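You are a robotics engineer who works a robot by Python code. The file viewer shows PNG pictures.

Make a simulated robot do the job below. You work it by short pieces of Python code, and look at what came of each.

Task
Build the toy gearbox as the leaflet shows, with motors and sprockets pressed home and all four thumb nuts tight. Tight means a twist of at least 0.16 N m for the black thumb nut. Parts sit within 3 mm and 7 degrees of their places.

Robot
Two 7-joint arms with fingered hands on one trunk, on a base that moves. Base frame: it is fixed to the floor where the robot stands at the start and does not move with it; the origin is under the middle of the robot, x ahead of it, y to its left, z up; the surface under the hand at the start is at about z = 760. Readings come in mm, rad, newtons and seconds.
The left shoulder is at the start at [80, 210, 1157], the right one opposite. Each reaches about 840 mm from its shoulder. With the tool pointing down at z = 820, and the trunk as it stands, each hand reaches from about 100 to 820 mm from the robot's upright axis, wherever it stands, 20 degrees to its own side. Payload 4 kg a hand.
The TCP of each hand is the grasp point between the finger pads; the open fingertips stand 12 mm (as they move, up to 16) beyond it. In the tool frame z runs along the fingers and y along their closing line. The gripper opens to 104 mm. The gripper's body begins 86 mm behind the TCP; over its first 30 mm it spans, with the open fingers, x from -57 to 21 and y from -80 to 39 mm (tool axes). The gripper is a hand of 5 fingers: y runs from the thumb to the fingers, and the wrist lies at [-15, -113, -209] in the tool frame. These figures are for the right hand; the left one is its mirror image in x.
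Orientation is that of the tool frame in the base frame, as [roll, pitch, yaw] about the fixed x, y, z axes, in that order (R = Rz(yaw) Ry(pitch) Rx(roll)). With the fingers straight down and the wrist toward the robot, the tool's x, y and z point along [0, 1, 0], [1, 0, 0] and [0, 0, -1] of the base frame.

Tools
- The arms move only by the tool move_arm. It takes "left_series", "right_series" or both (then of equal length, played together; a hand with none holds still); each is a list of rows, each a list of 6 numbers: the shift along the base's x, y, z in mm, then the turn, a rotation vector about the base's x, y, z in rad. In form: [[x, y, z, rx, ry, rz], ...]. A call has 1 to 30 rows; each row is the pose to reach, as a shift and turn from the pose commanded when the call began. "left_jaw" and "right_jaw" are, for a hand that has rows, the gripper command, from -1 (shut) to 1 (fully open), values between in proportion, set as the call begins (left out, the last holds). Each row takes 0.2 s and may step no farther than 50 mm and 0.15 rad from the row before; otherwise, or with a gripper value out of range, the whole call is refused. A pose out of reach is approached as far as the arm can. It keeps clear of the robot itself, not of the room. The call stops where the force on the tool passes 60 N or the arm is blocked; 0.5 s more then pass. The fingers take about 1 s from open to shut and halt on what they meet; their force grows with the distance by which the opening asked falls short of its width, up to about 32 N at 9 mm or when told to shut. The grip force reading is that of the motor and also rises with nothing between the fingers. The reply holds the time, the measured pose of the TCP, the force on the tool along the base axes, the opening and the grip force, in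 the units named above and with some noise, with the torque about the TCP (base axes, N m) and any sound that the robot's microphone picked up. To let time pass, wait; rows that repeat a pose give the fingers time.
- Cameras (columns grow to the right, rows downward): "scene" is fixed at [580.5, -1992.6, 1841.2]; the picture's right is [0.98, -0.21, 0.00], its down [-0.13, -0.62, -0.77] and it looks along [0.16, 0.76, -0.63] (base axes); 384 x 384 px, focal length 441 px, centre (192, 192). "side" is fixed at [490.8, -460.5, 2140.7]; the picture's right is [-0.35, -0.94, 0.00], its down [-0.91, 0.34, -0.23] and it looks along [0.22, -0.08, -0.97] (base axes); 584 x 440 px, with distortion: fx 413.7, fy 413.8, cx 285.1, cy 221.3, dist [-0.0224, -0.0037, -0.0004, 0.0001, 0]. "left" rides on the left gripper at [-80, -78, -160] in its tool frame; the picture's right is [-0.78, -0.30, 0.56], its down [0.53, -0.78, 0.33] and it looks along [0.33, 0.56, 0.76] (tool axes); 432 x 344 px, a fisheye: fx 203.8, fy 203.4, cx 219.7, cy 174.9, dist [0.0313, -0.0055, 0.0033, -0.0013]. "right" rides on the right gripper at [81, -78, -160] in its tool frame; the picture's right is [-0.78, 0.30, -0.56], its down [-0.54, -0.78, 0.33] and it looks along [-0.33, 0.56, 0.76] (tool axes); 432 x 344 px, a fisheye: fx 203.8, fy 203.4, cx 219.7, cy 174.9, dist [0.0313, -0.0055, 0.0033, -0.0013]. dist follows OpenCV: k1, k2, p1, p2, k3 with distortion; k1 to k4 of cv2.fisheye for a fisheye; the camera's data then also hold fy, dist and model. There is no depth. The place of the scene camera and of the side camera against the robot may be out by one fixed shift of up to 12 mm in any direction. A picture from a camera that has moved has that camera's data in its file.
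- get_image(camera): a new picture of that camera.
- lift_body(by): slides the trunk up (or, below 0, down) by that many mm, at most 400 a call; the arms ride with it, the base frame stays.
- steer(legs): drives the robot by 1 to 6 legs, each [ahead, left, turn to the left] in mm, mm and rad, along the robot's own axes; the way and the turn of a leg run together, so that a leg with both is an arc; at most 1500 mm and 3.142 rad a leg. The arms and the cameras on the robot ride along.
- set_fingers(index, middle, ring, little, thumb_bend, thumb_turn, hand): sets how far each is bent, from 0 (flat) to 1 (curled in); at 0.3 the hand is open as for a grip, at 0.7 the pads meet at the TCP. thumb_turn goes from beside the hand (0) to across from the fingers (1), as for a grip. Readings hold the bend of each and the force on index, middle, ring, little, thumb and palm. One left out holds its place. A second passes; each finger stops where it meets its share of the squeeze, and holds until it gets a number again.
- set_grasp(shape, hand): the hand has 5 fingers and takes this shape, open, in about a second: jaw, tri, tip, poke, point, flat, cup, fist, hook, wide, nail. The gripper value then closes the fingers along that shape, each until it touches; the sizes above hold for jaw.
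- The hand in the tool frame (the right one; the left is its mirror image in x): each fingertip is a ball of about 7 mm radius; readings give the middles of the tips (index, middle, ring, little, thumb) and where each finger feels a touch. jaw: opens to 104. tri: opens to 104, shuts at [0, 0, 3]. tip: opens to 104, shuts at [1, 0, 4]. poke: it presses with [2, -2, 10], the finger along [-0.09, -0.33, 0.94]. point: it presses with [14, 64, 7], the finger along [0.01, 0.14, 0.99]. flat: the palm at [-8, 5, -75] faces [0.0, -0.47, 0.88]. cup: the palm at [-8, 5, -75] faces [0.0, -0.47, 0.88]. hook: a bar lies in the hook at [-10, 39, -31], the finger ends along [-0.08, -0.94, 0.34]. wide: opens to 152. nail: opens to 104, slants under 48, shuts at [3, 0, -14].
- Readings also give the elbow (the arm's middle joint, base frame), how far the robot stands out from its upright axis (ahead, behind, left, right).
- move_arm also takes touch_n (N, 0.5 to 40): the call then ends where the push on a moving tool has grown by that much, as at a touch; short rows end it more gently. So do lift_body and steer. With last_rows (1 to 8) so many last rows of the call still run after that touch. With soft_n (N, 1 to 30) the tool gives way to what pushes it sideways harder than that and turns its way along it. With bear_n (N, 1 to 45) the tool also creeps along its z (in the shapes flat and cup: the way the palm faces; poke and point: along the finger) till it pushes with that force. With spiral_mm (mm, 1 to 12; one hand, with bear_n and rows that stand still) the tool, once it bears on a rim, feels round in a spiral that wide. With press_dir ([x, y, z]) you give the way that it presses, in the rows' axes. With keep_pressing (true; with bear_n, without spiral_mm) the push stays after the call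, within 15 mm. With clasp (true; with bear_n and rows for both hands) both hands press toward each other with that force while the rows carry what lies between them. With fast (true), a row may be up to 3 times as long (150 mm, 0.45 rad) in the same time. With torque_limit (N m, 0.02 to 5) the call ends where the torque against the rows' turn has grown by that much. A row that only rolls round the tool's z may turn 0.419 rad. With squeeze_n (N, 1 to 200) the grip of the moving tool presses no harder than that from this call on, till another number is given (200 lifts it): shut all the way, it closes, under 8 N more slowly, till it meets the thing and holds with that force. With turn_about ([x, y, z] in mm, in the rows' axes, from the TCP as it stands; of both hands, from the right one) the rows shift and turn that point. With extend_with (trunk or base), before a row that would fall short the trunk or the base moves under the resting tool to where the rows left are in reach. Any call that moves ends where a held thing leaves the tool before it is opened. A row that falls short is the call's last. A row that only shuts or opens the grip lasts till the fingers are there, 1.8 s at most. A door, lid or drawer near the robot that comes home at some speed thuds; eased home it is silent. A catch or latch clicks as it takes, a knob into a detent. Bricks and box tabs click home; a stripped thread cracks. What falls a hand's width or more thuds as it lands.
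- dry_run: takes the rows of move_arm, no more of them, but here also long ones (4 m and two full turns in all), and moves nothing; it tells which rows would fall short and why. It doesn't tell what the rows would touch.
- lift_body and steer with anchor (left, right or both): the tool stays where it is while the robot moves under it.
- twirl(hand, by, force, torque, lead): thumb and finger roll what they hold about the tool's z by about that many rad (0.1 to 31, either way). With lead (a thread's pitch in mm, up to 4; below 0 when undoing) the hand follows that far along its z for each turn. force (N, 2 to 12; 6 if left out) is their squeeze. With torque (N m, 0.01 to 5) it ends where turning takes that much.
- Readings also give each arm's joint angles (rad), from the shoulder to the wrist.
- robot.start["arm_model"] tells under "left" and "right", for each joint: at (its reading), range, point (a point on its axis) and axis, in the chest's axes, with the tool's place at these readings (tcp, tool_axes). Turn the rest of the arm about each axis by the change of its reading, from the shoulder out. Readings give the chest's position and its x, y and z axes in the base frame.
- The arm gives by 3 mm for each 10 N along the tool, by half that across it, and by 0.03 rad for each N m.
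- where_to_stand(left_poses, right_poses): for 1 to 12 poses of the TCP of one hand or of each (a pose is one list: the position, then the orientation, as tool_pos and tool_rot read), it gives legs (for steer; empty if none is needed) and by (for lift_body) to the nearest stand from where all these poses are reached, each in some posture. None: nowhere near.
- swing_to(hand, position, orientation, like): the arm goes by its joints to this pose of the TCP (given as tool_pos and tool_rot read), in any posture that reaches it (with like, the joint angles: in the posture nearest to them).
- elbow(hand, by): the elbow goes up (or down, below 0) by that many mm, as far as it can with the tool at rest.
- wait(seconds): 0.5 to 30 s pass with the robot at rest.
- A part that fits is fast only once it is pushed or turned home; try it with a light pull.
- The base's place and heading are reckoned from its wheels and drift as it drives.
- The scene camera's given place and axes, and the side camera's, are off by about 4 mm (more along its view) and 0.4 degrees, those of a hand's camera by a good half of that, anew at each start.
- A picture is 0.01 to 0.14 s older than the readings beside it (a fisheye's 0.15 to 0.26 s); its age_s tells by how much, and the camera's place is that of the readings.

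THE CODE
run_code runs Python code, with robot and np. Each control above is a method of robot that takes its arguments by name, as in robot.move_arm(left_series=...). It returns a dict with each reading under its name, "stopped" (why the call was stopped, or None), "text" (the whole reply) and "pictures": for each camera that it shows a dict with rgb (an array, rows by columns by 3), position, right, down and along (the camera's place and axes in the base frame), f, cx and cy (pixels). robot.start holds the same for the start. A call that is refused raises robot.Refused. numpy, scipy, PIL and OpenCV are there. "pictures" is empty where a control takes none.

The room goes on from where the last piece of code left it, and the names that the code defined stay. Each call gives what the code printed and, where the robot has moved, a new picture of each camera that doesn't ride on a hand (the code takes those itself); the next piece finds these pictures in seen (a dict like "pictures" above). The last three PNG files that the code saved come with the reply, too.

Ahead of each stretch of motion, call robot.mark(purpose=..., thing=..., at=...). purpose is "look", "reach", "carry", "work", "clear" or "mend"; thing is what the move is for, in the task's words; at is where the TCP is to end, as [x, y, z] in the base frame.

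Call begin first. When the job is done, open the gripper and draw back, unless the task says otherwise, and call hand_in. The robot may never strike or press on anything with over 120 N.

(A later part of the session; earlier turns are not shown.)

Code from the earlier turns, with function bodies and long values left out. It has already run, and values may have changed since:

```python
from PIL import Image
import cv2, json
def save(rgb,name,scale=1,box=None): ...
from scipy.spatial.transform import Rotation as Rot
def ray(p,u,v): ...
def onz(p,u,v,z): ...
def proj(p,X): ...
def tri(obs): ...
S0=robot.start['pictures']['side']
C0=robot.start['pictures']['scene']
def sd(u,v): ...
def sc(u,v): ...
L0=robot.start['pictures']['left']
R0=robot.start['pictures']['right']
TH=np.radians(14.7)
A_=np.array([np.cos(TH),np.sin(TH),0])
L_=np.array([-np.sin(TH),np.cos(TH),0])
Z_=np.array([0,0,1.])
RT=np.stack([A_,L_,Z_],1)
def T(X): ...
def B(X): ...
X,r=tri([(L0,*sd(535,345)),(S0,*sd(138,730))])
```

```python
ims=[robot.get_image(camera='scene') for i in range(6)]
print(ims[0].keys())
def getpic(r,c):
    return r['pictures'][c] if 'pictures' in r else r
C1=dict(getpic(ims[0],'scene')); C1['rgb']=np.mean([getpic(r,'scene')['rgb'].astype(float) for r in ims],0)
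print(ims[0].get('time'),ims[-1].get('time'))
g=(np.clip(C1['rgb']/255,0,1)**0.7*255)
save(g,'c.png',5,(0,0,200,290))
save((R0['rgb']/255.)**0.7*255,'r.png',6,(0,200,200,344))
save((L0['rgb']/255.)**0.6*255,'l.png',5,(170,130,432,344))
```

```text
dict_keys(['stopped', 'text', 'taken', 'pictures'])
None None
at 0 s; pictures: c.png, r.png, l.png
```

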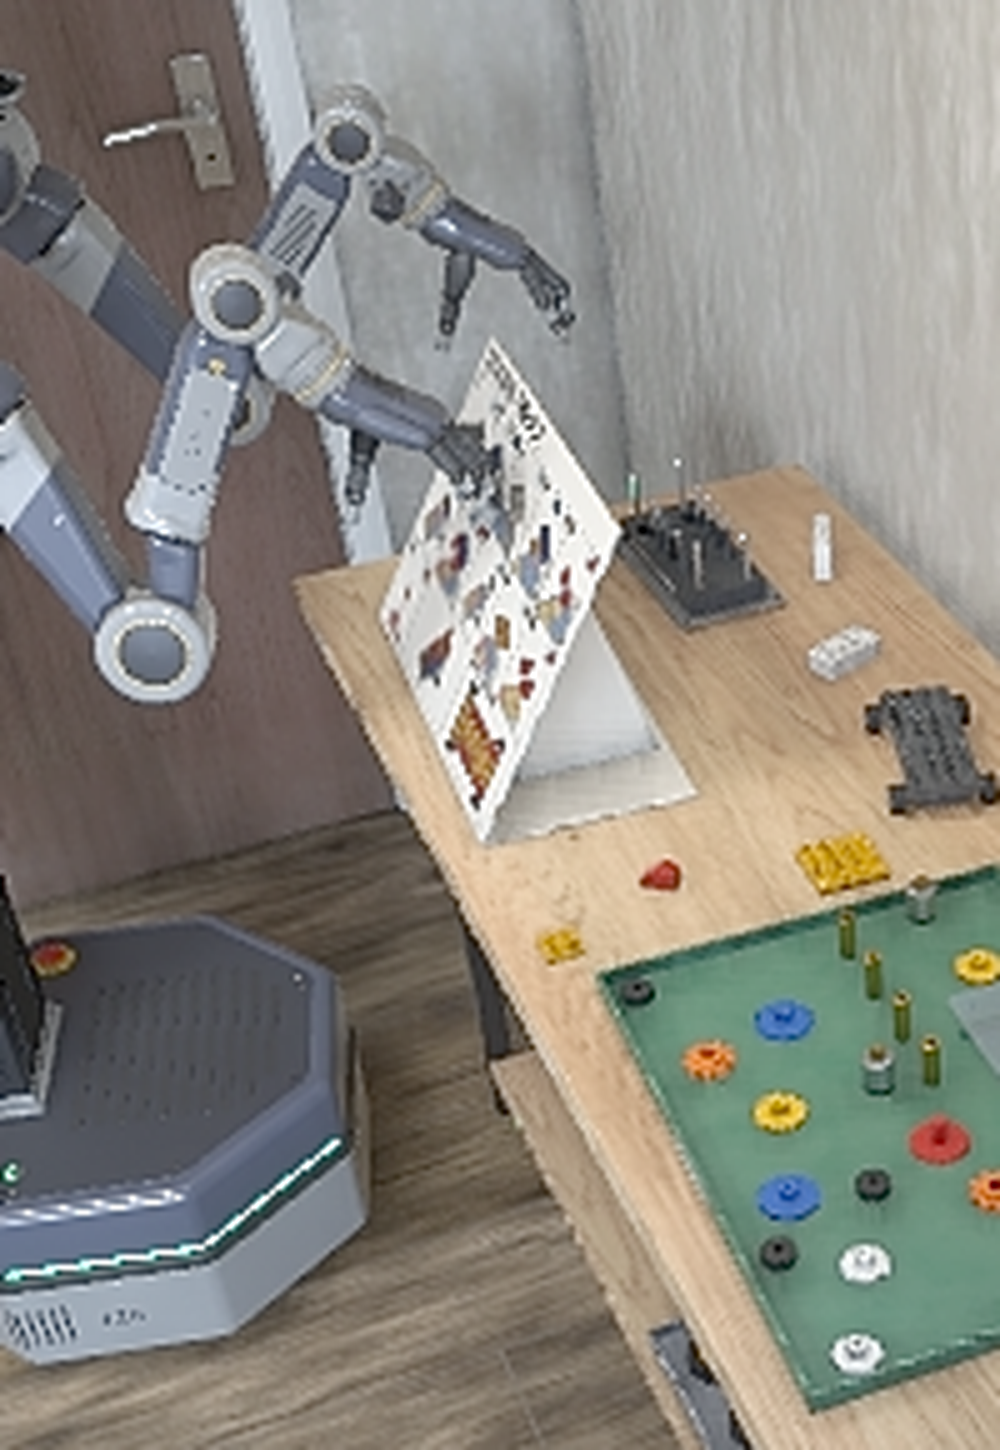

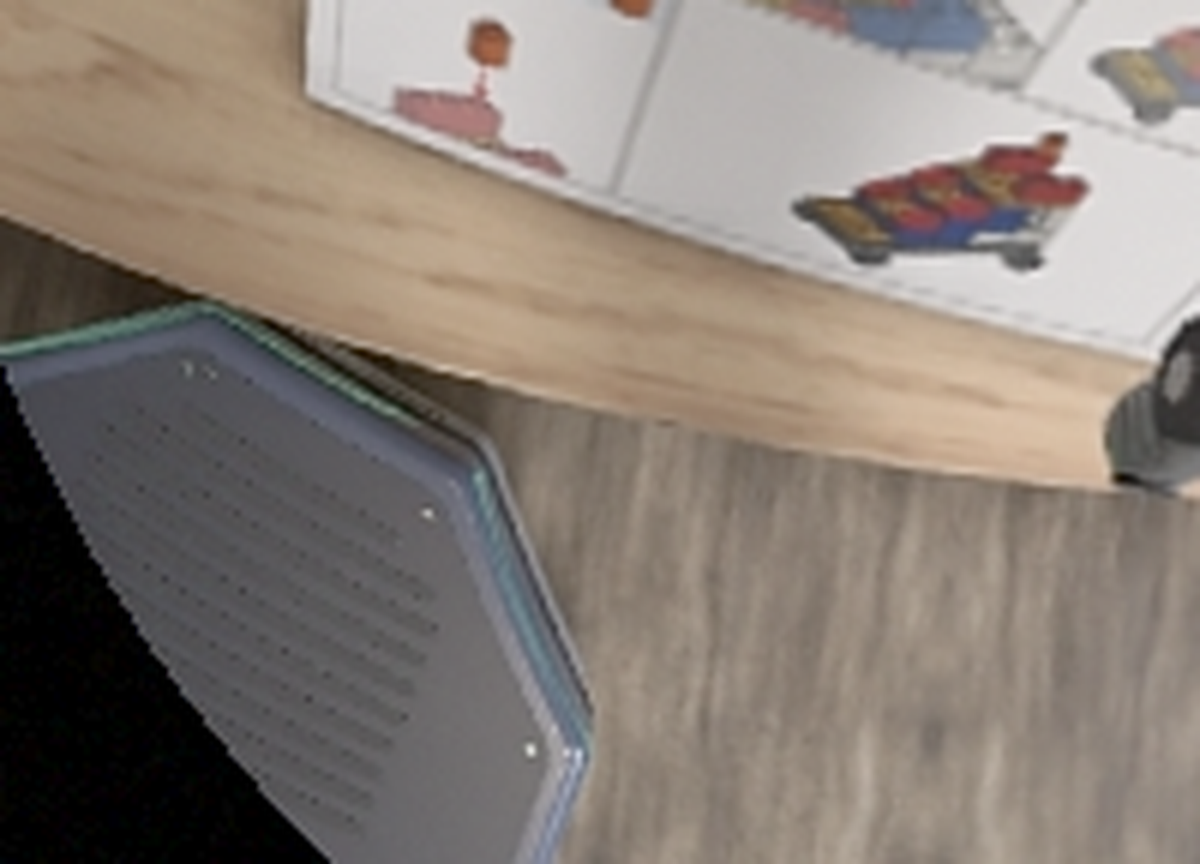

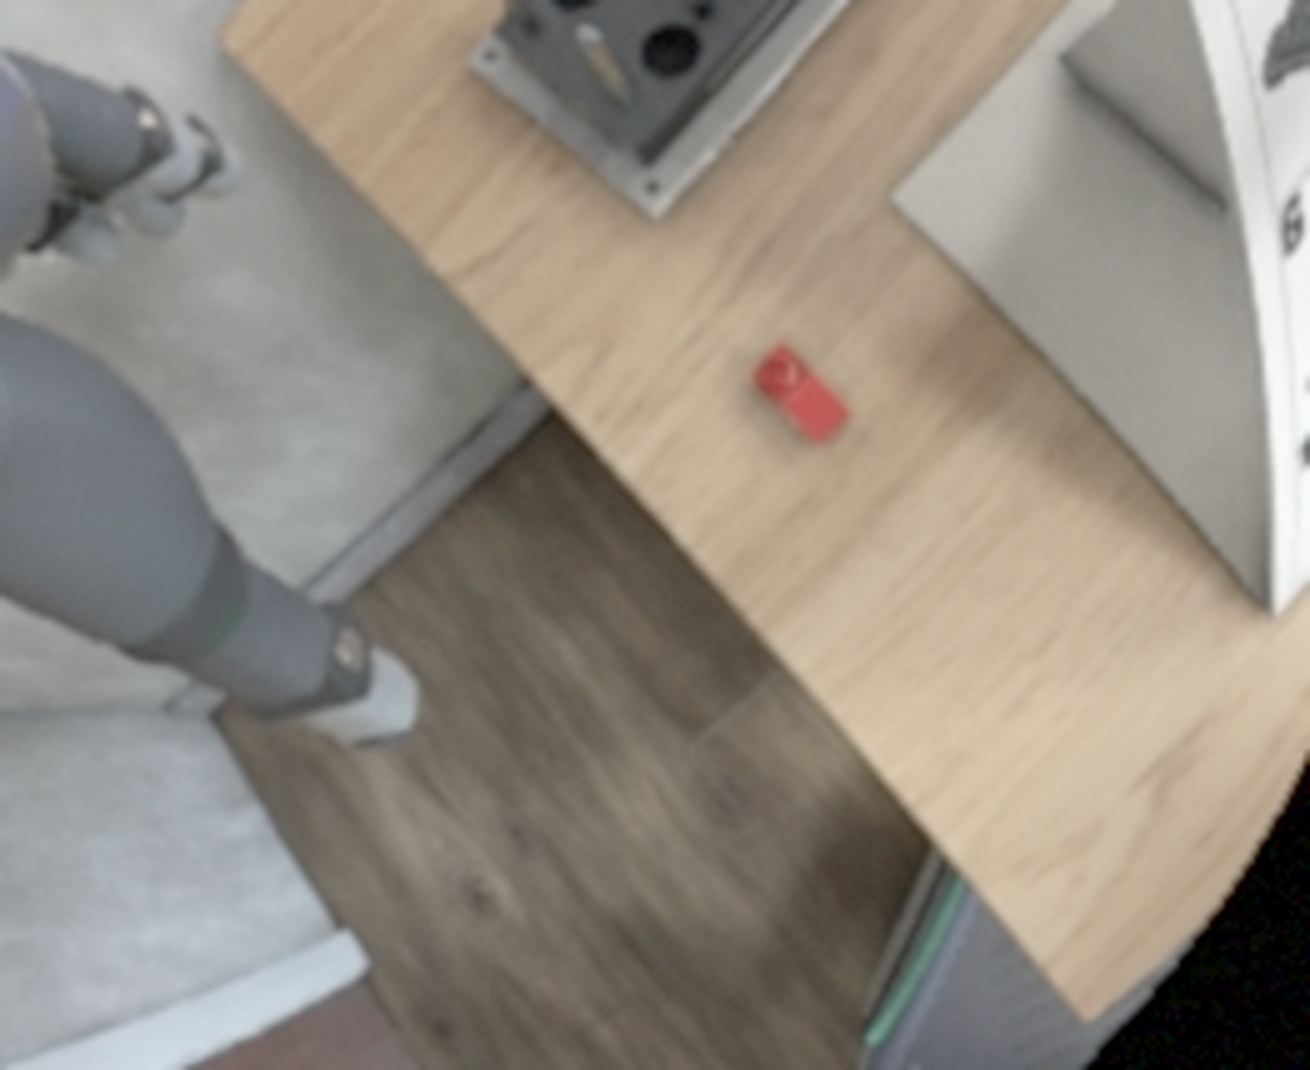

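```python
def s5(u,v): return ((u+.5)/5-.5,(v+.5)/5-.5)
print('leg foot',T(onz(C0,*s5(505,1118),0)))
for z in (100,150,200): print('shelf',z,T(onz(C0,*s5(493,1065),z)))
for z in (10,30): print('base bottom',z,[onz(C0,*s5(*p),z) for p in [(35,1362),(228,1337),(365,1218)]])
for z in (200,250): print('base top',z,[onz(C0,*s5(*p),z) for p in [(210,915),(335,975),(335,1100),(195,1200)]])
def r6(u,v): return ((u+.5)/6-.5,200+(v+.5)/6-.5)
for z in (150,200): print('base R',z,[onz(R0,*r6(*p),z) for p in [(207,300),(482,462),(590,750)]])
def l5(u,v): return (170+(u+.5)/5-.5,130+(v+.5)/5-.5)
print([T(onz(L0,*l5(*p),0)) for p in [(215,715),(340,928),(370,970),(425,1068),(555,415),(350,592)]])
print(ims[0]['text'], np.abs(getpic(ims[0],'scene')['rgb'].astype(float)-getpic(ims[1],'scene')['rgb']).mean())
AM=robot.start['arm_model']
def fk(hand,q):
    m=AM[hand]; R=np.eye(3); t=np.zeros(3); pts=[]
    for i in range(7):
        p=np.array(m['point'][i]); ax=np.array(m['axis'][i]); ax=ax/np.linalg.norm(ax)
        pts.append(R@p+t)
        Ri=Rot.from_rotvec(ax*(q[i]-m['at'][i])).as_matrix()
        t=R@(p-Ri@p)+t; R=R@Ri
    return R@np.array(m['tcp'])+t, R@np.array(m['tool_axes']).T, np.array(pts)
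for h in AM: print(fk(h,AM[h]['at']))
```

```text
leg foot [438.9 -78.4   0. ]
shelf 100 [433.3 -92.5 100. ]
shelf 150 [ 422.5 -149.4  150. ]
shelf 200 [ 411.7 -206.4  200. ]
base bottom 10 [array([ -68.2, -256.2,   10. ]), array([ 133.1, -263.1,   10. ]), array([ 279.2, -111.2,   10. ])]
base bottom 30 [array([ -61.1, -275.2,   30. ]), array([ 138., -282.,   30.]), array([ 282.5, -131.7,   30. ])]
base top 200 [array([128.8, 250.4, 200. ]), array([277.4, 102.5, 200. ]), array([ 279. , -117.1,  200. ]), array([ 137.8, -243.1,  200. ])]
base top 250 [array([142.6, 182.1, 250. ]), array([286.6,  38.6, 250. ]), array([ 288.1, -174.3,  250. ]), array([ 151.2, -296.4,  250. ])]
base R 150 [array([232.7, 123.4, 150. ]), array([ 237.9, -104.8,  150. ]), array([  71.8, -255.8,  150. ])]
base R 200 [array([240.2, 111.3, 200. ]), array([ 245.1, -105.1,  200. ]), array([  87.6, -248.3,  200. ])]
[array([866.6, 675. ,   0. ]), array([547. , 679.4,   0. ]), array([483.4, 675.6,   0. ]), array([344.9, 686.5,   0. ]), array([867.5,  92.5,   0. ]), array([877.2, 420.8,   0. ])]
taken 0.8116387261284722
(array([ 537.4,  171. , -197.9]), array([[-0.,  1.,  0.],
       [ 1.,  0., -0.],
       [-0.,  0., -1.]]), array([[  76.8,  210.2,   70.3],
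       [  77. ,  210.2,    0.3],
       [ 135.8,  207.6,  -67.8],
       [ 257.9,  203.1, -239.8],
       [ 300. ,  198.2, -151.3],
       [ 423.1,  186. ,   10.9],
       [ 465.5,  186. ,  -44.9]]))
(array([ 450.2, -189.8, -197.4]), array([[ 0.,  1.,  0.],
       [ 1., -0., -0.],
       [-0.,  0., -1.]]), array([[  76.8, -209.8,   70.3],
       [  77. , -209.8,    0.3],
       [ 124.7, -222.2,  -75. ],
       [ 219. , -253.1, -261.1],
       [ 244.3, -236.7, -167.8],
       [ 336.1, -204.5,   11.5],
       [ 378.4, -204.6,  -44.2]]))
at 0 s; pictures: none, as the robot has not moved
```

```python
import pickle
ST={'r':robot.start}; LOG=[]
def keep(r,tag=''):
    ST['r']=r; LOG.append((tag,{k:v for k,v in r.items() if k!='pictures'})); return r
def pose(h,r=None):
    r=r or ST['r']; return np.array(r[h+'_tool_pos'],float),Rot.from_euler('xyz',r[h+'_tool_rot']).as_matrix()
def Rz(a): return Rot.from_euler('z',a).as_matrix()
def rob(r=None):
    r=r or ST['r']; return np.array(r['robot x, y, heading'],float)
def se2log(P,Q):
    th=(Q[2]-P[2]+np.pi)%(2*np.pi)-np.pi
    d=Rz(-P[2])[:2,:2]@(np.array(Q[:2])-np.array(P[:2]))
    if abs(th)<1e-6: return [float(d[0]),float(d[1]),0.]
    V=np.array([[np.sin(th),-(1-np.cos(th))],[1-np.cos(th),np.sin(th)]])/th
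    v=np.linalg.solve(V,d); return [float(v[0]),float(v[1]),float(th)]
def tp2b(a,l,deg):
    X=B([a,l,0]); return np.array([X[0],X[1],TH+np.radians(deg)])
def brief(r=None,hands=('left','right')):
    r=r or ST['r']
    print('t',r.get('time'),'stopped',r['stopped'],'robot',r['robot x, y, heading'],'chest z',r['chest position'][2])
    for h in hands:
        print(' ',h,'T',T(r[h+'_tool_pos']),'rot',r[h+'_tool_rot'],'F',r[h+'_force'],'w',r[h+'_gripper_width'],'gf',r[h+'_grip_force'],'ff',r[h+'_finger forces'],'elb',T(r[h+'_elbow']))
Q=tp2b(20,-1000,0)
tcp=np.array([Q[0],Q[1],0])+Rz(Q[2])@np.array([456,-190,1087.])
robot.mark(purpose='reach',thing='motors in the tray',at=[float(x) for x in tcp])
r=keep(robot.lift_body(by=130)); brief()
leg=se2log(rob(),Q); print(leg,Q)
r=keep(robot.steer(legs=[leg])); brief(); print(r['text']); print(r['pictures'].keys())
```

```text
t 2.1 stopped None robot [-1.9, -0.4, 0.001] chest z 1285.6
  left T [ 567.5   27.2 1085.7] rot [3.141, 0.001, 1.571] F [0.5, -0.6, -0.4] w 103.9 gf 0.0 ff [0.0, 0.0, 0.0, 0.0, 0.0, 0.1] elb [ 305.9  131.4 1044.4]
  right T [ 392.3 -299.1 1086.4] rot [-3.139, 0.001, 1.571] F [-0.3, 0.1, -0.6] w 103.5 gf 0.0 ff [0.1, 0.1, 0.1, 0.0, 0.0, 0.0] elb [ 149.9 -303.2 1023. ]
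[149.61364122584828, -991.8426167049641, 0.2555634000431666] [ 273.1 -962.2    0.3]
t 7.5 stopped None robot [263.9, -957.0, 0.261] chest z 1284.8
  left T [ 554.7 -818.9 1086.3] rot [-3.14, -0.001, 1.833] F [-0.1, -0.7, 0.6] w 103.9 gf 0.1 ff [0.1, 0.1, 0.0, 0.1, 0.0, 0.0] elb [ 273.  -790.9 1044.5]
  right T [  470.9 -1180.8  1086.9] rot [-3.137, 0.001, 1.833] F [0.4, 0.0, -0.4] w 103.5 gf 0.1 ff [0.0, 0.0, 0.0, 0.1, 0.0, 0.1] elb [  236.9 -1243.3  1024.8]
time: 7.5
left_tool_pos: [744.3, -651.3, 1086.3]
left_tool_rot: [-3.14, -0.001, 1.833]
left_force: [-0.1, -0.7, 0.6]
left_wrist_torque: [0.01, -0.02, -0.01]
left_gripper_width: 103.9
left_grip_force: 0.1
left_shape: jaw
left_bend: [0.3, 0.3, 0.3, 0.3, 0.3, 0.97]
left_finger forces: [0.1, 0.1, 0.0, 0.1, 0.0, 0.0]
left_fingertips: [[-5.8, 58.8, 2.7], [11.5, 58.5, 4.2], [27.3, 59.4, -0.2], [43.4, 56.3, -19.3], [-0.1, -59.9, 1.4]]
left_joint angles: [-0.044, 0.714, -0.033, 1.778, -0.026, -1.847, 0.061]
left_elbow: [464.8, -695.7, 1044.5]
right_tool_pos: [755.1, -1022.7, 1086.9]
right_tool_rot: [-3.137, 0.001, 1.833]
right_force: [0.4, 0.0, -0.4]
right_wrist_torque: [-0.01, -0.02, 0.01]
right_gripper_width: 103.5
right_grip_force: 0.1
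right_shape: jaw
right_bend: [0.3, 0.3, 0.3, 0.3, 0.3, 0.97]
right_finger forces: [0.0, 0.0, 0.0, 0.1, 0.0, 0.1]
right_fingertips: [[5.2, 59.0, 3.7], [-10.4, 58.4, 3.7], [-28.1, 58.7, 0.3], [-42.8, 57.2, -18.7], [-0.3, -59.1, 1.9]]
right_joint angles: [0.253, 0.581, -0.314, 2.117, 0.141, -2.019, 0.175]
right_elbow: [544.6, -1142.5, 1024.8]
trunk travel left (down, up): [-660.0, 180.0]
robot x, y, heading: [263.9, -957.0, 0.261]
stands out: [619.0, 270.0, 278.0, 305.0]
chest position: [268.8, -956.9, 1284.8]
chest axes: [[0.9658, 0.2593, -0.0027], [-0.2593, 0.9658, -0.0007], [0.0024, 0.0014, 1.0]]
dict_keys([])
at 8 s; pictures: scene, side
```

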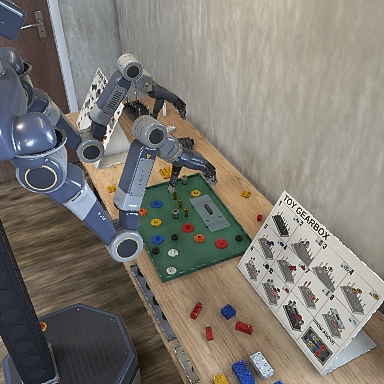

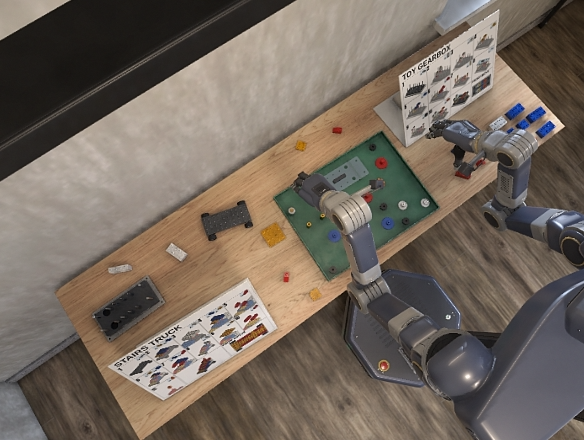

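```python
PICS={}
def snap(cam,n=4,name=None):
    ps=[robot.get_image(camera=cam)['pictures'][cam] for i in range(n)]
    p=dict(ps[-1]); p['rgb']=np.mean([q['rgb'].astype(np.float32) for q in ps],0)
    for k in ('position','right','down','along'): p[k]=np.mean([q[k] for q in ps],0)
    p['sd']=np.std([q['position'] for q in ps],0)
    p['read']={k:v for k,v in ST['r'].items() if k!='pictures'}; p['cam']=cam
    if name: PICS[name]=p
    return p
pl=snap('left',6,'l1'); pr=snap('right',6,'r1')
print(pl['sd'],pr['sd'],T(pl['position']),T(pr['position']))
save(pl['rgb'],'l.png',3); save(pr['rgb'],'r.png',3)
def rect(p,O,U,V,w,h,s=2):
    uu,vv=np.meshgrid(np.arange(int(w*s))/s,np.arange(int(h*s))/s)
    X=np.array(O)+uu.reshape(-1,1)*np.array(U)+vv.reshape(-1,1)*np.array(V)
    m=proj(p,X).astype(np.float32).reshape(uu.shape+(2,))
    return np.clip(cv2.remap(np.asarray(p['rgb'],np.float32),m[...,0],m[...,1],cv2.INTER_LANCZOS4),0,255)
up=B([150,0,257]); up/=np.linalg.norm(up)
save(rect(pr,B([770,-1250,1035]),-L_,-up,500,340,2.5),'leaf.png')
```

```text
[0. 0. 0.] [0. 0. 0.] [ 479.  -902.  1243.5] [  391.5 -1100.4  1246.5]
at 8 s; pictures: l.png, r.png, leaf.png
```

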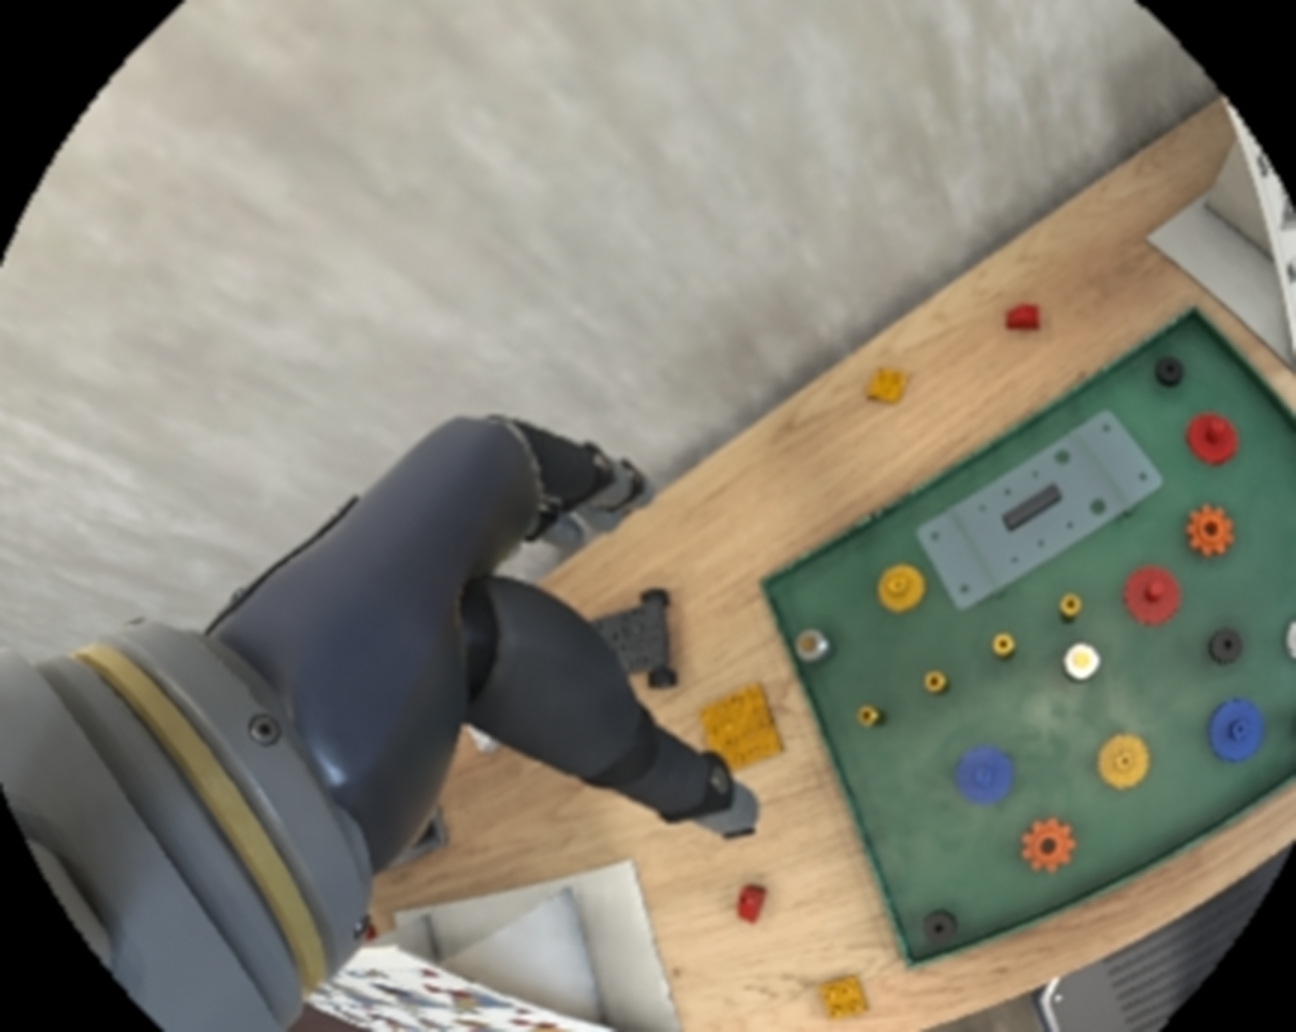

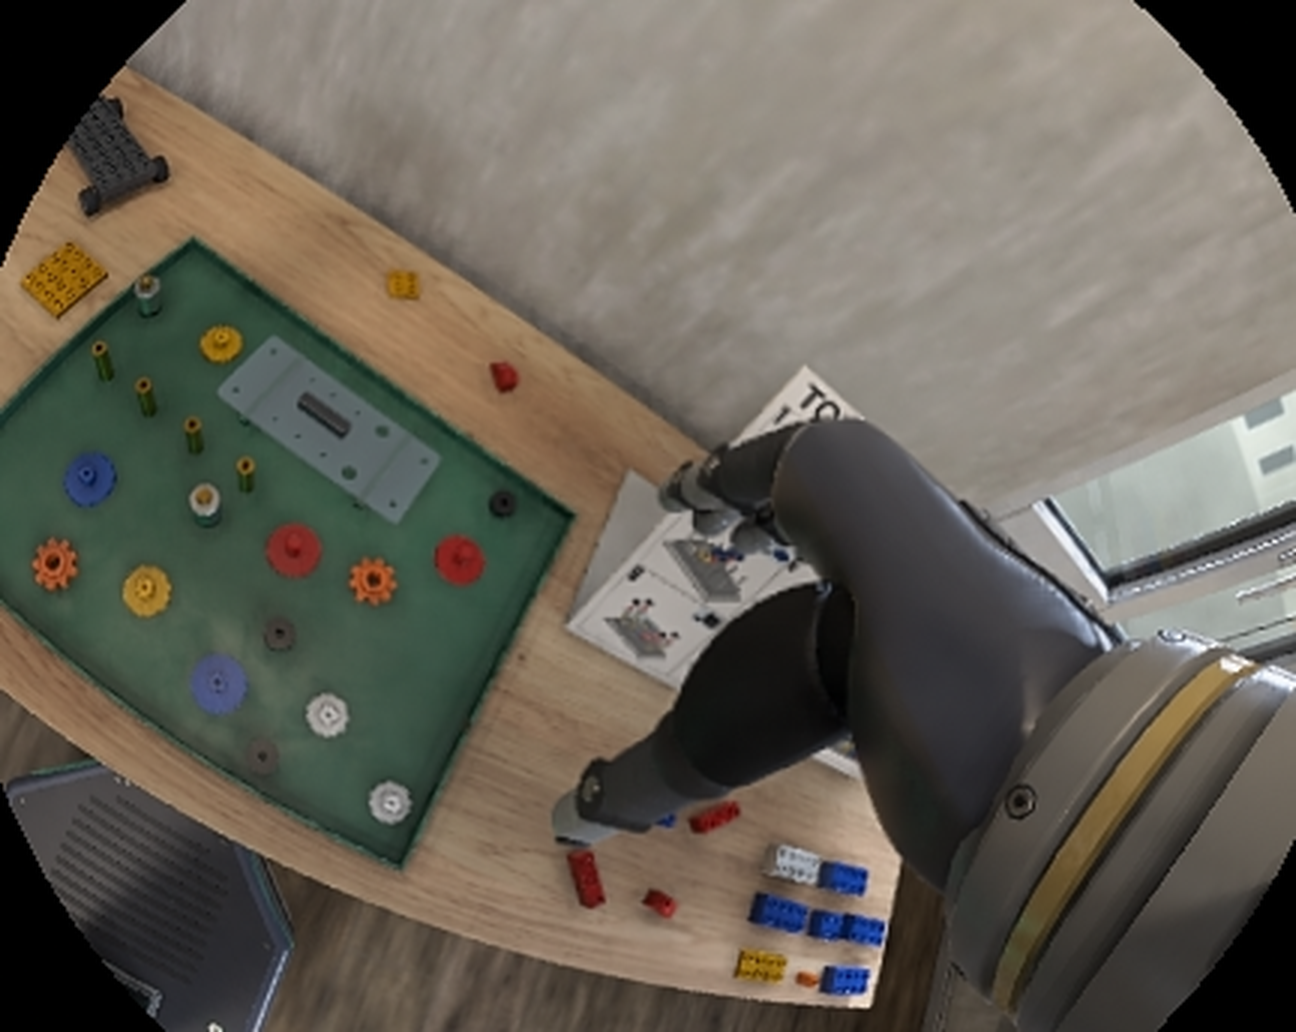

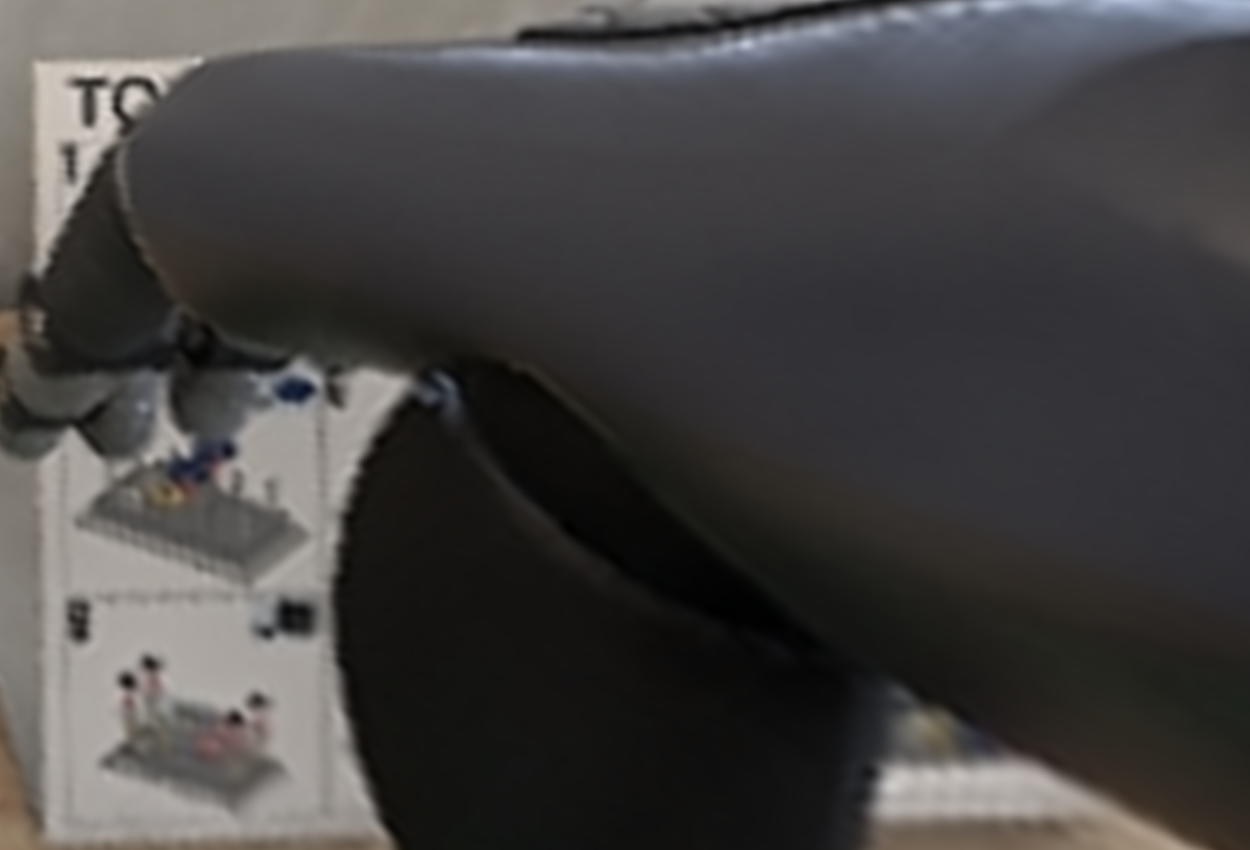

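```python
from scipy.optimize import least_squares, minimize
R_DOWN=np.array([[0,1,0],[1,0,0],[0,0,-1.]]).T
def Rt(yawdeg,frame=TH): return Rz(frame+np.radians(yawdeg))@R_DOWN
MOUNT={}
for h in ('left','right'):
    ps=[]
    for p,rd in ((robot.start['pictures'][h],robot.start),(PICS[h[0]+'1'],PICS[h[0]+'1']['read'])):
        t,R=pose(h,rd); Rc=np.stack([p['right'],p['down'],p['along']],1)
        ps.append((R.T@(p['position']-t),R.T@Rc)); print(h,np.round(ps[-1][0],2).tolist(),np.round(Rot.from_matrix(ps[-1][1]).as_rotvec(),4).tolist())
    MOUNT[h]=(np.mean([a for a,b in ps],0),Rot.from_matrix([b for a,b in ps]).mean().as_matrix())
def vcam(h,t,R):
    p=dict(PICS[h[0]+'1']); Rc=R@MOUNT[h][1]
    p['position']=t+R@MOUNT[h][0]; p['right'],p['down'],p['along']=Rc.T; return p
mask=np.zeros((344,432),np.uint8); cv2.circle(mask,(220,175),225,1,-1)
cv2.fillPoly(mask,[(np.array([(645,480),(700,440),(800,410),(865,408),(965,490),(1105,620),(1296,670),(1296,1032),(950,1032),(935,890),(850,750),(700,820),(570,855),(542,820),(575,760),(670,690),(690,545),(645,515)])/3).astype(np.int32)],0)
mask[:3]=0;mask[-3:]=0;mask[:,:3]=0;mask[:,-3:]=0
def chest(r=None):
    r=r or ST['r']; return np.array(r['chest position']),np.array(r['chest axes']).T
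print(chest()[1]@np.array([1000,0,0.]))
def ik(h,t,R,q0,ch=None):
    c,Rc=ch or chest(); tt=Rc.T@(t-c); RR=Rc.T@R; rg=np.array(AM[h]['range'])
    q0=np.clip(q0,rg[:,0]+1e-3,rg[:,1]-1e-3)
    def res(q):
        a,b,_=fk(h,q); return np.r_[a-tt,300*Rot.from_matrix(b@RR.T).as_rotvec(),1.0*(q-q0)]
    s=least_squares(res,q0,bounds=(rg[:,0],rg[:,1])); return s.x,np.linalg.norm(s.fun[:6]),fk(h,s.x)[2]@Rc.T+c
a,b,_=fk('right',ST['r']['right_joint angles']); c,Rc=chest(); print(Rc@a+c,pose('right')[0],Rc.T@a+c)
O=B([770,-1250,1035])+(-L_)*15-up*24
print(T(O),T(O-L_*420-up*310))
G=np.array([O-L_*u-up*v for u in np.linspace(15,410,7) for v in np.linspace(40,295,5)])
nrm=np.cross(-up,-L_); nrm*=np.sign(nrm[2])
rng=np.random.default_rng(0); best=[]
for i in range(30000):
    tt=np.array([rng.uniform(400,640),rng.uniform(-1700,-1400),rng.uniform(850,1050)]); t=B(tt)
    yw=rng.uniform(-80,0); pit=rng.uniform(0,45); R=Rot.from_rotvec(-L_*np.radians(pit)).as_matrix()@Rt(yw)
    pts=np.array([[x,y,z] for x in(-58,24) for y in(-68,74) for z in(-129,11)]+[[100,-78,-160]])@R.T+t
    if ((pts-O)@nrm).min()<45 or pts[:,2].min()<830: continue
    p=vcam('right',t,R); uv=proj(p,G).round().astype(int)
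    if uv.min()<0 or uv[:,0].max()>431 or uv[:,1].max()>343: continue
    if not mask[uv[:,1],uv[:,0]].all(): continue
    J1=proj(p,G-L_)-proj(p,G); J2=proj(p,G-up)-proj(p,G)
    ar=np.sqrt(np.abs(J1[:,0]*J2[:,1]-J1[:,1]*J2[:,0]))
    best.append((ar.min()+ar.mean(),ar.min(),ar.mean(),tt,yw,pit))
best.sort(key=lambda x:-x[0])
for b_ in best[:12]:
    R=Rot.from_rotvec(-L_*np.radians(b_[5])).as_matrix()@Rt(b_[4])
    q,e,_=ik('right',B(b_[3]),R,np.array(ST['r']['right_joint angles']))
    print(np.round(b_[1:3],2).tolist(),b_[3],round(b_[4]),round(b_[5]),round(e,1))
```

```text
left [-80.65, -77.22, -161.17] [-0.6739, -0.6699, -2.5056]
left [-82.53, -76.39, -157.16] [-0.6708, -0.6706, -2.5081]
right [79.06, -78.48, -159.83] [-0.6723, 0.6704, 2.5072]
right [80.76, -79.65, -159.32] [-0.6772, 0.6722, 2.5058]
[965.8 259.3  -2.7]
[  752.2 -1024.1  1087.5] [  755.1 -1022.7  1086.9] [  654.7 -1257.   1089.4]
[  757.9 -1265.   1014.3] [  601.6 -1685.    746.5]
[0.43, 0.51] [  492.  -1636.    946.7] -4 20 0.0
[0.41, 0.52] [  483.4 -1548.4   952.2] -31 39 0.0
[0.42, 0.5] [  494.6 -1634.8   955.6] -1 21 0.0
[0.41, 0.51] [  476.3 -1567.1   958.3] -25 35 0.0
[0.43, 0.49] [  441.9 -1593.4   928.5] -10 21 0.0
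[0.43, 0.49] [  477.6 -1609.    978.3] -11 25 0.0
[0.43, 0.49] [  464.6 -1624.8   937.7] -5 27 0.0
[0.43, 0.48] [  457.3 -1613.3   961. ] -11 25 0.0
[0.41, 0.5] [  469.7 -1569.6   963.2] -22 36 0.0
[0.41, 0.51] [  510.9 -1639.1   978.1] -3 16 0.0
[0.41, 0.5] [  503.5 -1648.1   968.1] 0 22 0.0
[0.4, 0.51] [  509.6 -1631.8   980.1] -3 14 0.0
at 8 s; pictures: none, as the robot has not moved
```

```python
p=robot.get_image(camera='right')['pictures']['right']; print((p['position']-PICS['r1']['position']).tolist())
res={}
for nm,(u0,u1) in {'A':(15,210),'B':(210,410)}.items():
  G=np.array([O-L_*u-up*v for u in np.linspace(u0,u1,4) for v in np.linspace(45,290,4)])
  best=[]
  for i in range(25000):
    tt=np.array([rng.uniform(480,680),rng.uniform(-1720,-1350),rng.uniform(840,1020)]); t=B(tt)
    yw=rng.uniform(-50,0); pit=rng.uniform(0,45); R=Rot.from_rotvec(-L_*np.radians(pit)).as_matrix()@Rt(yw)
    pts=np.array([[x,y,z] for x in(-58,24) for y in(-68,74) for z in(-129,11)]+[[100,-78,-160]])@R.T+t
    if ((pts-O)@nrm).min()<35 or pts[:,2].min()<825: continue
    p=vcam('right',t,R); uv=proj(p,G).round().astype(int)
    if uv.min()<0 or uv[:,0].max()>431 or uv[:,1].max()>343: continue
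    if not mask[uv[:,1],uv[:,0]].all(): continue
    J1=proj(p,G-L_)-proj(p,G); J2=proj(p,G-up)-proj(p,G)
    ar=np.sqrt(np.abs(J1[:,0]*J2[:,1]-J1[:,1]*J2[:,0]))
    best.append((ar.min()+ar.mean(),ar.min(),ar.mean(),tt,yw,pit))
  best.sort(key=lambda x:-x[0])
  for b_ in best[:8]:
    R=Rot.from_rotvec(-L_*np.radians(b_[5])).as_matrix()@Rt(b_[4])
    q,e,_=ik('right',B(b_[3]),R,np.array(ST['r']['right_joint angles']))
    print(nm,np.round(b_[1:3],2).tolist(),b_[3],round(b_[4]),round(b_[5]),round(e,1))
```

```text
[0.0, 0.0, 0.0]
A [0.67, 0.76] [  596.3 -1498.6   890.6] -14 35 0.0
A [0.62, 0.8] [  615.9 -1452.7   903.2] -34 45 0.1
A [0.65, 0.76] [  623.3 -1466.2   925.4] -2 42 0.0
A [0.64, 0.75] [  570.4 -1479.2   881. ] -25 30 0.0
A [0.63, 0.76] [  584.8 -1491.4   899.6] -25 30 0.0
A [0.64, 0.75] [  569.2 -1487.1   884.6] -24 29 0.0
A [0.63, 0.75] [  609.1 -1473.8   908.8] -7 43 0.0
A [0.62, 0.76] [  587.8 -1467.8   896.7] -28 35 0.0
B [0.66, 0.79] [  596.9 -1680.2   889.1] -26 37 3.8
B [0.67, 0.75] [  584.6 -1698.7   889.5] -19 34 17.0
B [0.65, 0.77] [  615.8 -1676.6   911.3] -9 41 24.9
B [0.65, 0.76] [  597.  -1675.3   903. ] -22 38 0.4
B [0.65, 0.74] [  605.7 -1681.3   918.5] -12 36 13.0
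B [0.65, 0.74] [  581.5 -1691.2   897.8] -20 33 5.2
B [0.64, 0.74] [  582.9 -1684.9   897.8] -21 34 0.9
B [0.65, 0.73] [  558.2 -1689.9   873.3] -19 26 2.8
at 8 s; pictures: none, as the robot has not moved
```

```python
from scipy.spatial.transform import Slerp
from scipy.ndimage import gaussian_filter1d
CMD={}
def setcmd(r=None):
    for h in ('left','right'): CMD[h]=pose(h,r)
setcmd()
def dense(p0,R0,wps,rnd=40):
    P=[np.array(p0,float)]+[np.array(w[0],float) for w in wps]; Rs=Rot.from_matrix([R0]+[w[1] for w in wps])
    seg=[max(np.linalg.norm(P[i+1]-P[i]),340*(Rs[i+1]*Rs[i].inv()).magnitude(),1e-3) for i in range(len(wps))]
    s=np.r_[0,np.cumsum(seg)]; n=max(int(s[-1]),20); ss=np.linspace(0,s[-1],n)
    X=np.stack([np.interp(ss,s,[p[k] for p in P]) for k in range(3)],1)
    rv=(Slerp(s,Rs)(np.clip(ss,0,s[-1]))*Rs[0].inv()).as_rotvec(); Y=np.c_[X,rv]
    if len(wps)>1 and rnd>0:
        k=n-1; ext=np.r_[2*Y[0]-Y[k:0:-1],Y,2*Y[-1]-Y[-2::-1]]
        Y=gaussian_filter1d(ext,rnd/2*n/s[-1],axis=0,mode='nearest')[k:k+n]
    return Y,s[-1]
def prof(n):
    v=np.minimum(1,np.minimum((np.arange(n)+.8)/2.5,(n-np.arange(n)-.4)/3.)); return np.cumsum(v)/v.sum()
def plan(goals,step=45,rnd=40,n=None):
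    D={h:dense(*CMD[h],w,rnd) for h,w in goals.items()}; Lm=max(d[1] for d in D.values())
    if n is None:
        n=1
        while np.diff(np.r_[0,prof(n)]).max()*Lm>step: n+=1
    out={}
    for h,(Y,_) in D.items():
        u=prof(n)*(len(Y)-1); rows=np.stack([np.interp(u,np.arange(len(Y)),Y[:,k]) for k in range(6)],1)
        rows[:,:3]-=CMD[h][0]; out[h]=rows
    return out
def run(rows,tag='',**kw):
    r=keep(robot.move_arm(**{h+'_series':np.asarray(v,float).tolist() for h,v in rows.items()},**kw),tag)
    for h,v in rows.items():
        v=np.asarray(v,float)
        if r['stopped'] or any(k in kw for k in ('bear_n','soft_n','spiral_mm')): CMD[h]=pose(h)
        else: CMD[h]=(CMD[h][0]+v[-1,:3],Rot.from_rotvec(v[-1,3:]).as_matrix()@CMD[h][1])
    return r
def go(goals,step=45,rnd=40,n=None,tag='',**kw):
    rows=plan(goals,step,rnd,n); N=len(next(iter(rows.values())))
    if N>30:
        k=N//2; r=run({h:v[:k] for h,v in rows.items()},tag,**kw)
        if r['stopped']: return r
        rows={h:np.c_[v[k:,:3]-v[k-1,:3],(Rot.from_rotvec(v[k:,3:])*Rot.from_rotvec(v[k-1,3:]).inv()).as_rotvec()] for h,v in rows.items()}
    return run(rows,tag,**kw)
def mark(p,t,at): robot.mark(purpose=p,thing=t,at=[float(x) for x in at])
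RA=Rot.from_rotvec(-L_*np.radians(35)).as_matrix()@Rt(-25)
tA=B([585,-1475,895])
rows=plan({'right':[(B([520,-1400,960]),Rot.from_rotvec(-L_*np.radians(25)).as_matrix()@Rt(-18)),(tA,RA)]})
print(robot.dry_run(right_series=rows['right'].tolist())['text'])
mark('look','leaflet',tA)
r=run(rows); brief(); print(r['pictures'].keys())
pa=snap('right',6,'leafA')
save(pa['rgb'],'r.png',2.5)
save(rect(pa,B([770,-1250,1035]),-L_,-up,330,330,4),'leaf.png')
```

```text
every row is in reach
right fingertips at the last pose, as now bent (base frame): [[988.0, -1286.0, 924.0], [988.0, -1303.0, 920.0], [984.0, -1320.0, 919.0], [970.0, -1336.0, 930.0], [891.0, -1266.0, 863.0]]
t 10.7 stopped None robot [263.9, -957.1, 0.261] chest z 1285.5
  left T [ 555.6 -820.4 1086.1] rot [-3.14, -0.001, 1.833] F [0.0, 0.1, 0.8] w 103.9 gf 0.1 ff [0.0, 0.0, 0.0, 0.0, 0.0, 0.0] elb [ 273.  -790.9 1044.5]
  right T [  583.  -1474.    895.5] rot [2.572, -0.247, 1.464] F [0.5, 0.5, 1.2] w 103.7 gf 0.1 ff [0.0, 0.0, 0.0, 0.0, 0.0, 0.0] elb [  146.4 -1247.6   989.4]
dict_keys([])
at 11 s; pictures: scene, side, r.png, leaf.png
```

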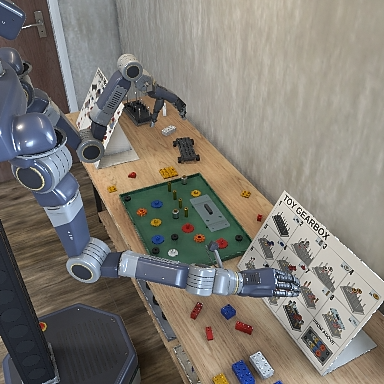

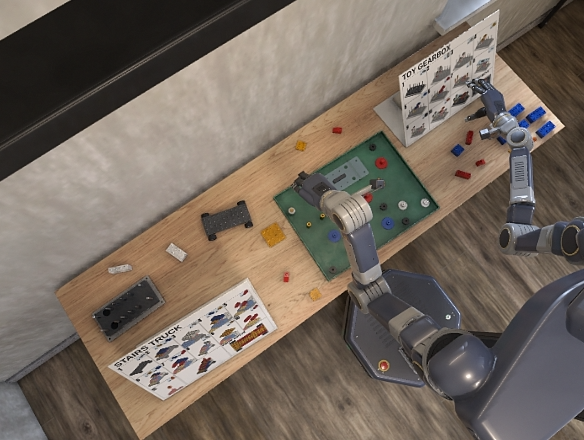

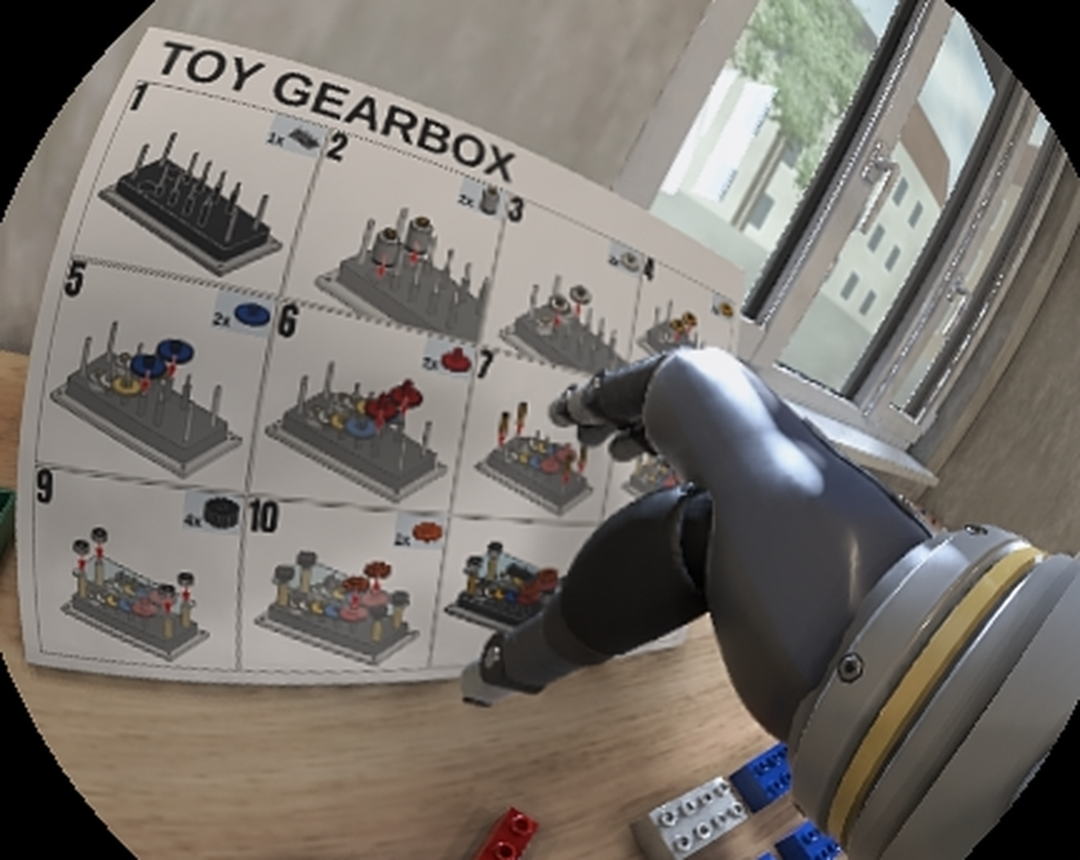

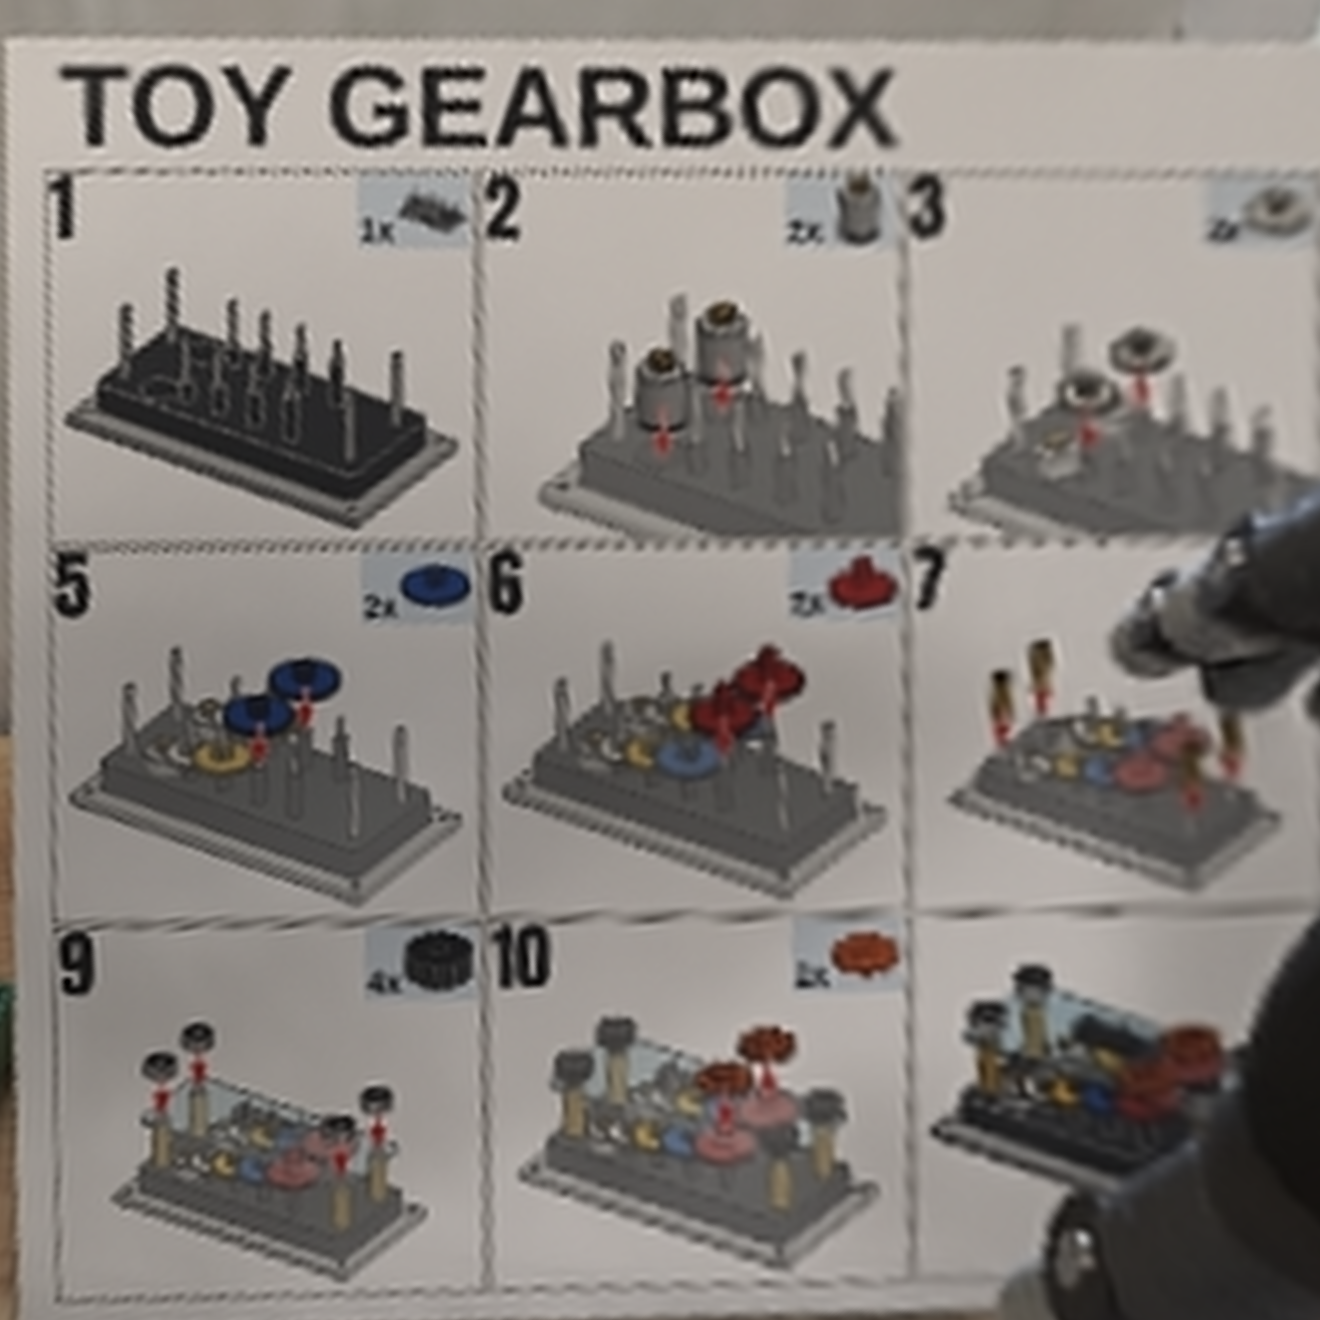

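```python
tB=B([575,-1655,895])
rows=plan({'right':[(tB,RA)]})
d=robot.dry_run(right_series=rows['right'].tolist()); print(d['text'])
mark('look','leaflet',tB)
r=run(rows); brief()
pb=snap('right',6,'leafB')
save(rect(pb,B([770,-1420,1035]),-L_,-up,300,330,4),'leaf.png')
```

```text
every row is in reach
right fingertips at the last pose, as now bent (base frame): [[1024.0, -1463.0, 924.0], [1024.0, -1479.0, 920.0], [1020.0, -1496.0, 919.0], [1006.0, -1513.0, 930.0], [927.0, -1443.0, 863.0]]
t 12.6 stopped None robot [263.9, -957.1, 0.261] chest z 1285.6
  left T [ 555.6 -820.8 1086.2] rot [-3.14, -0.003, 1.833] F [-0.6, 0.0, -0.5] w 103.9 gf 0.1 ff [0.0, 0.0, 0.0, 0.0, 0.0, 0.0] elb [ 273.  -790.9 1044.5]
  right T [  573.5 -1655.2   893.4] rot [2.572, -0.249, 1.464] F [-0.1, -0.7, -0.2] w 103.7 gf 0.0 ff [0.0, 0.0, 0.1, 0.0, 0.0, 0.1] elb [  209.2 -1364.6  1059.3]
at 13 s; pictures: scene, side, leaf.png
```

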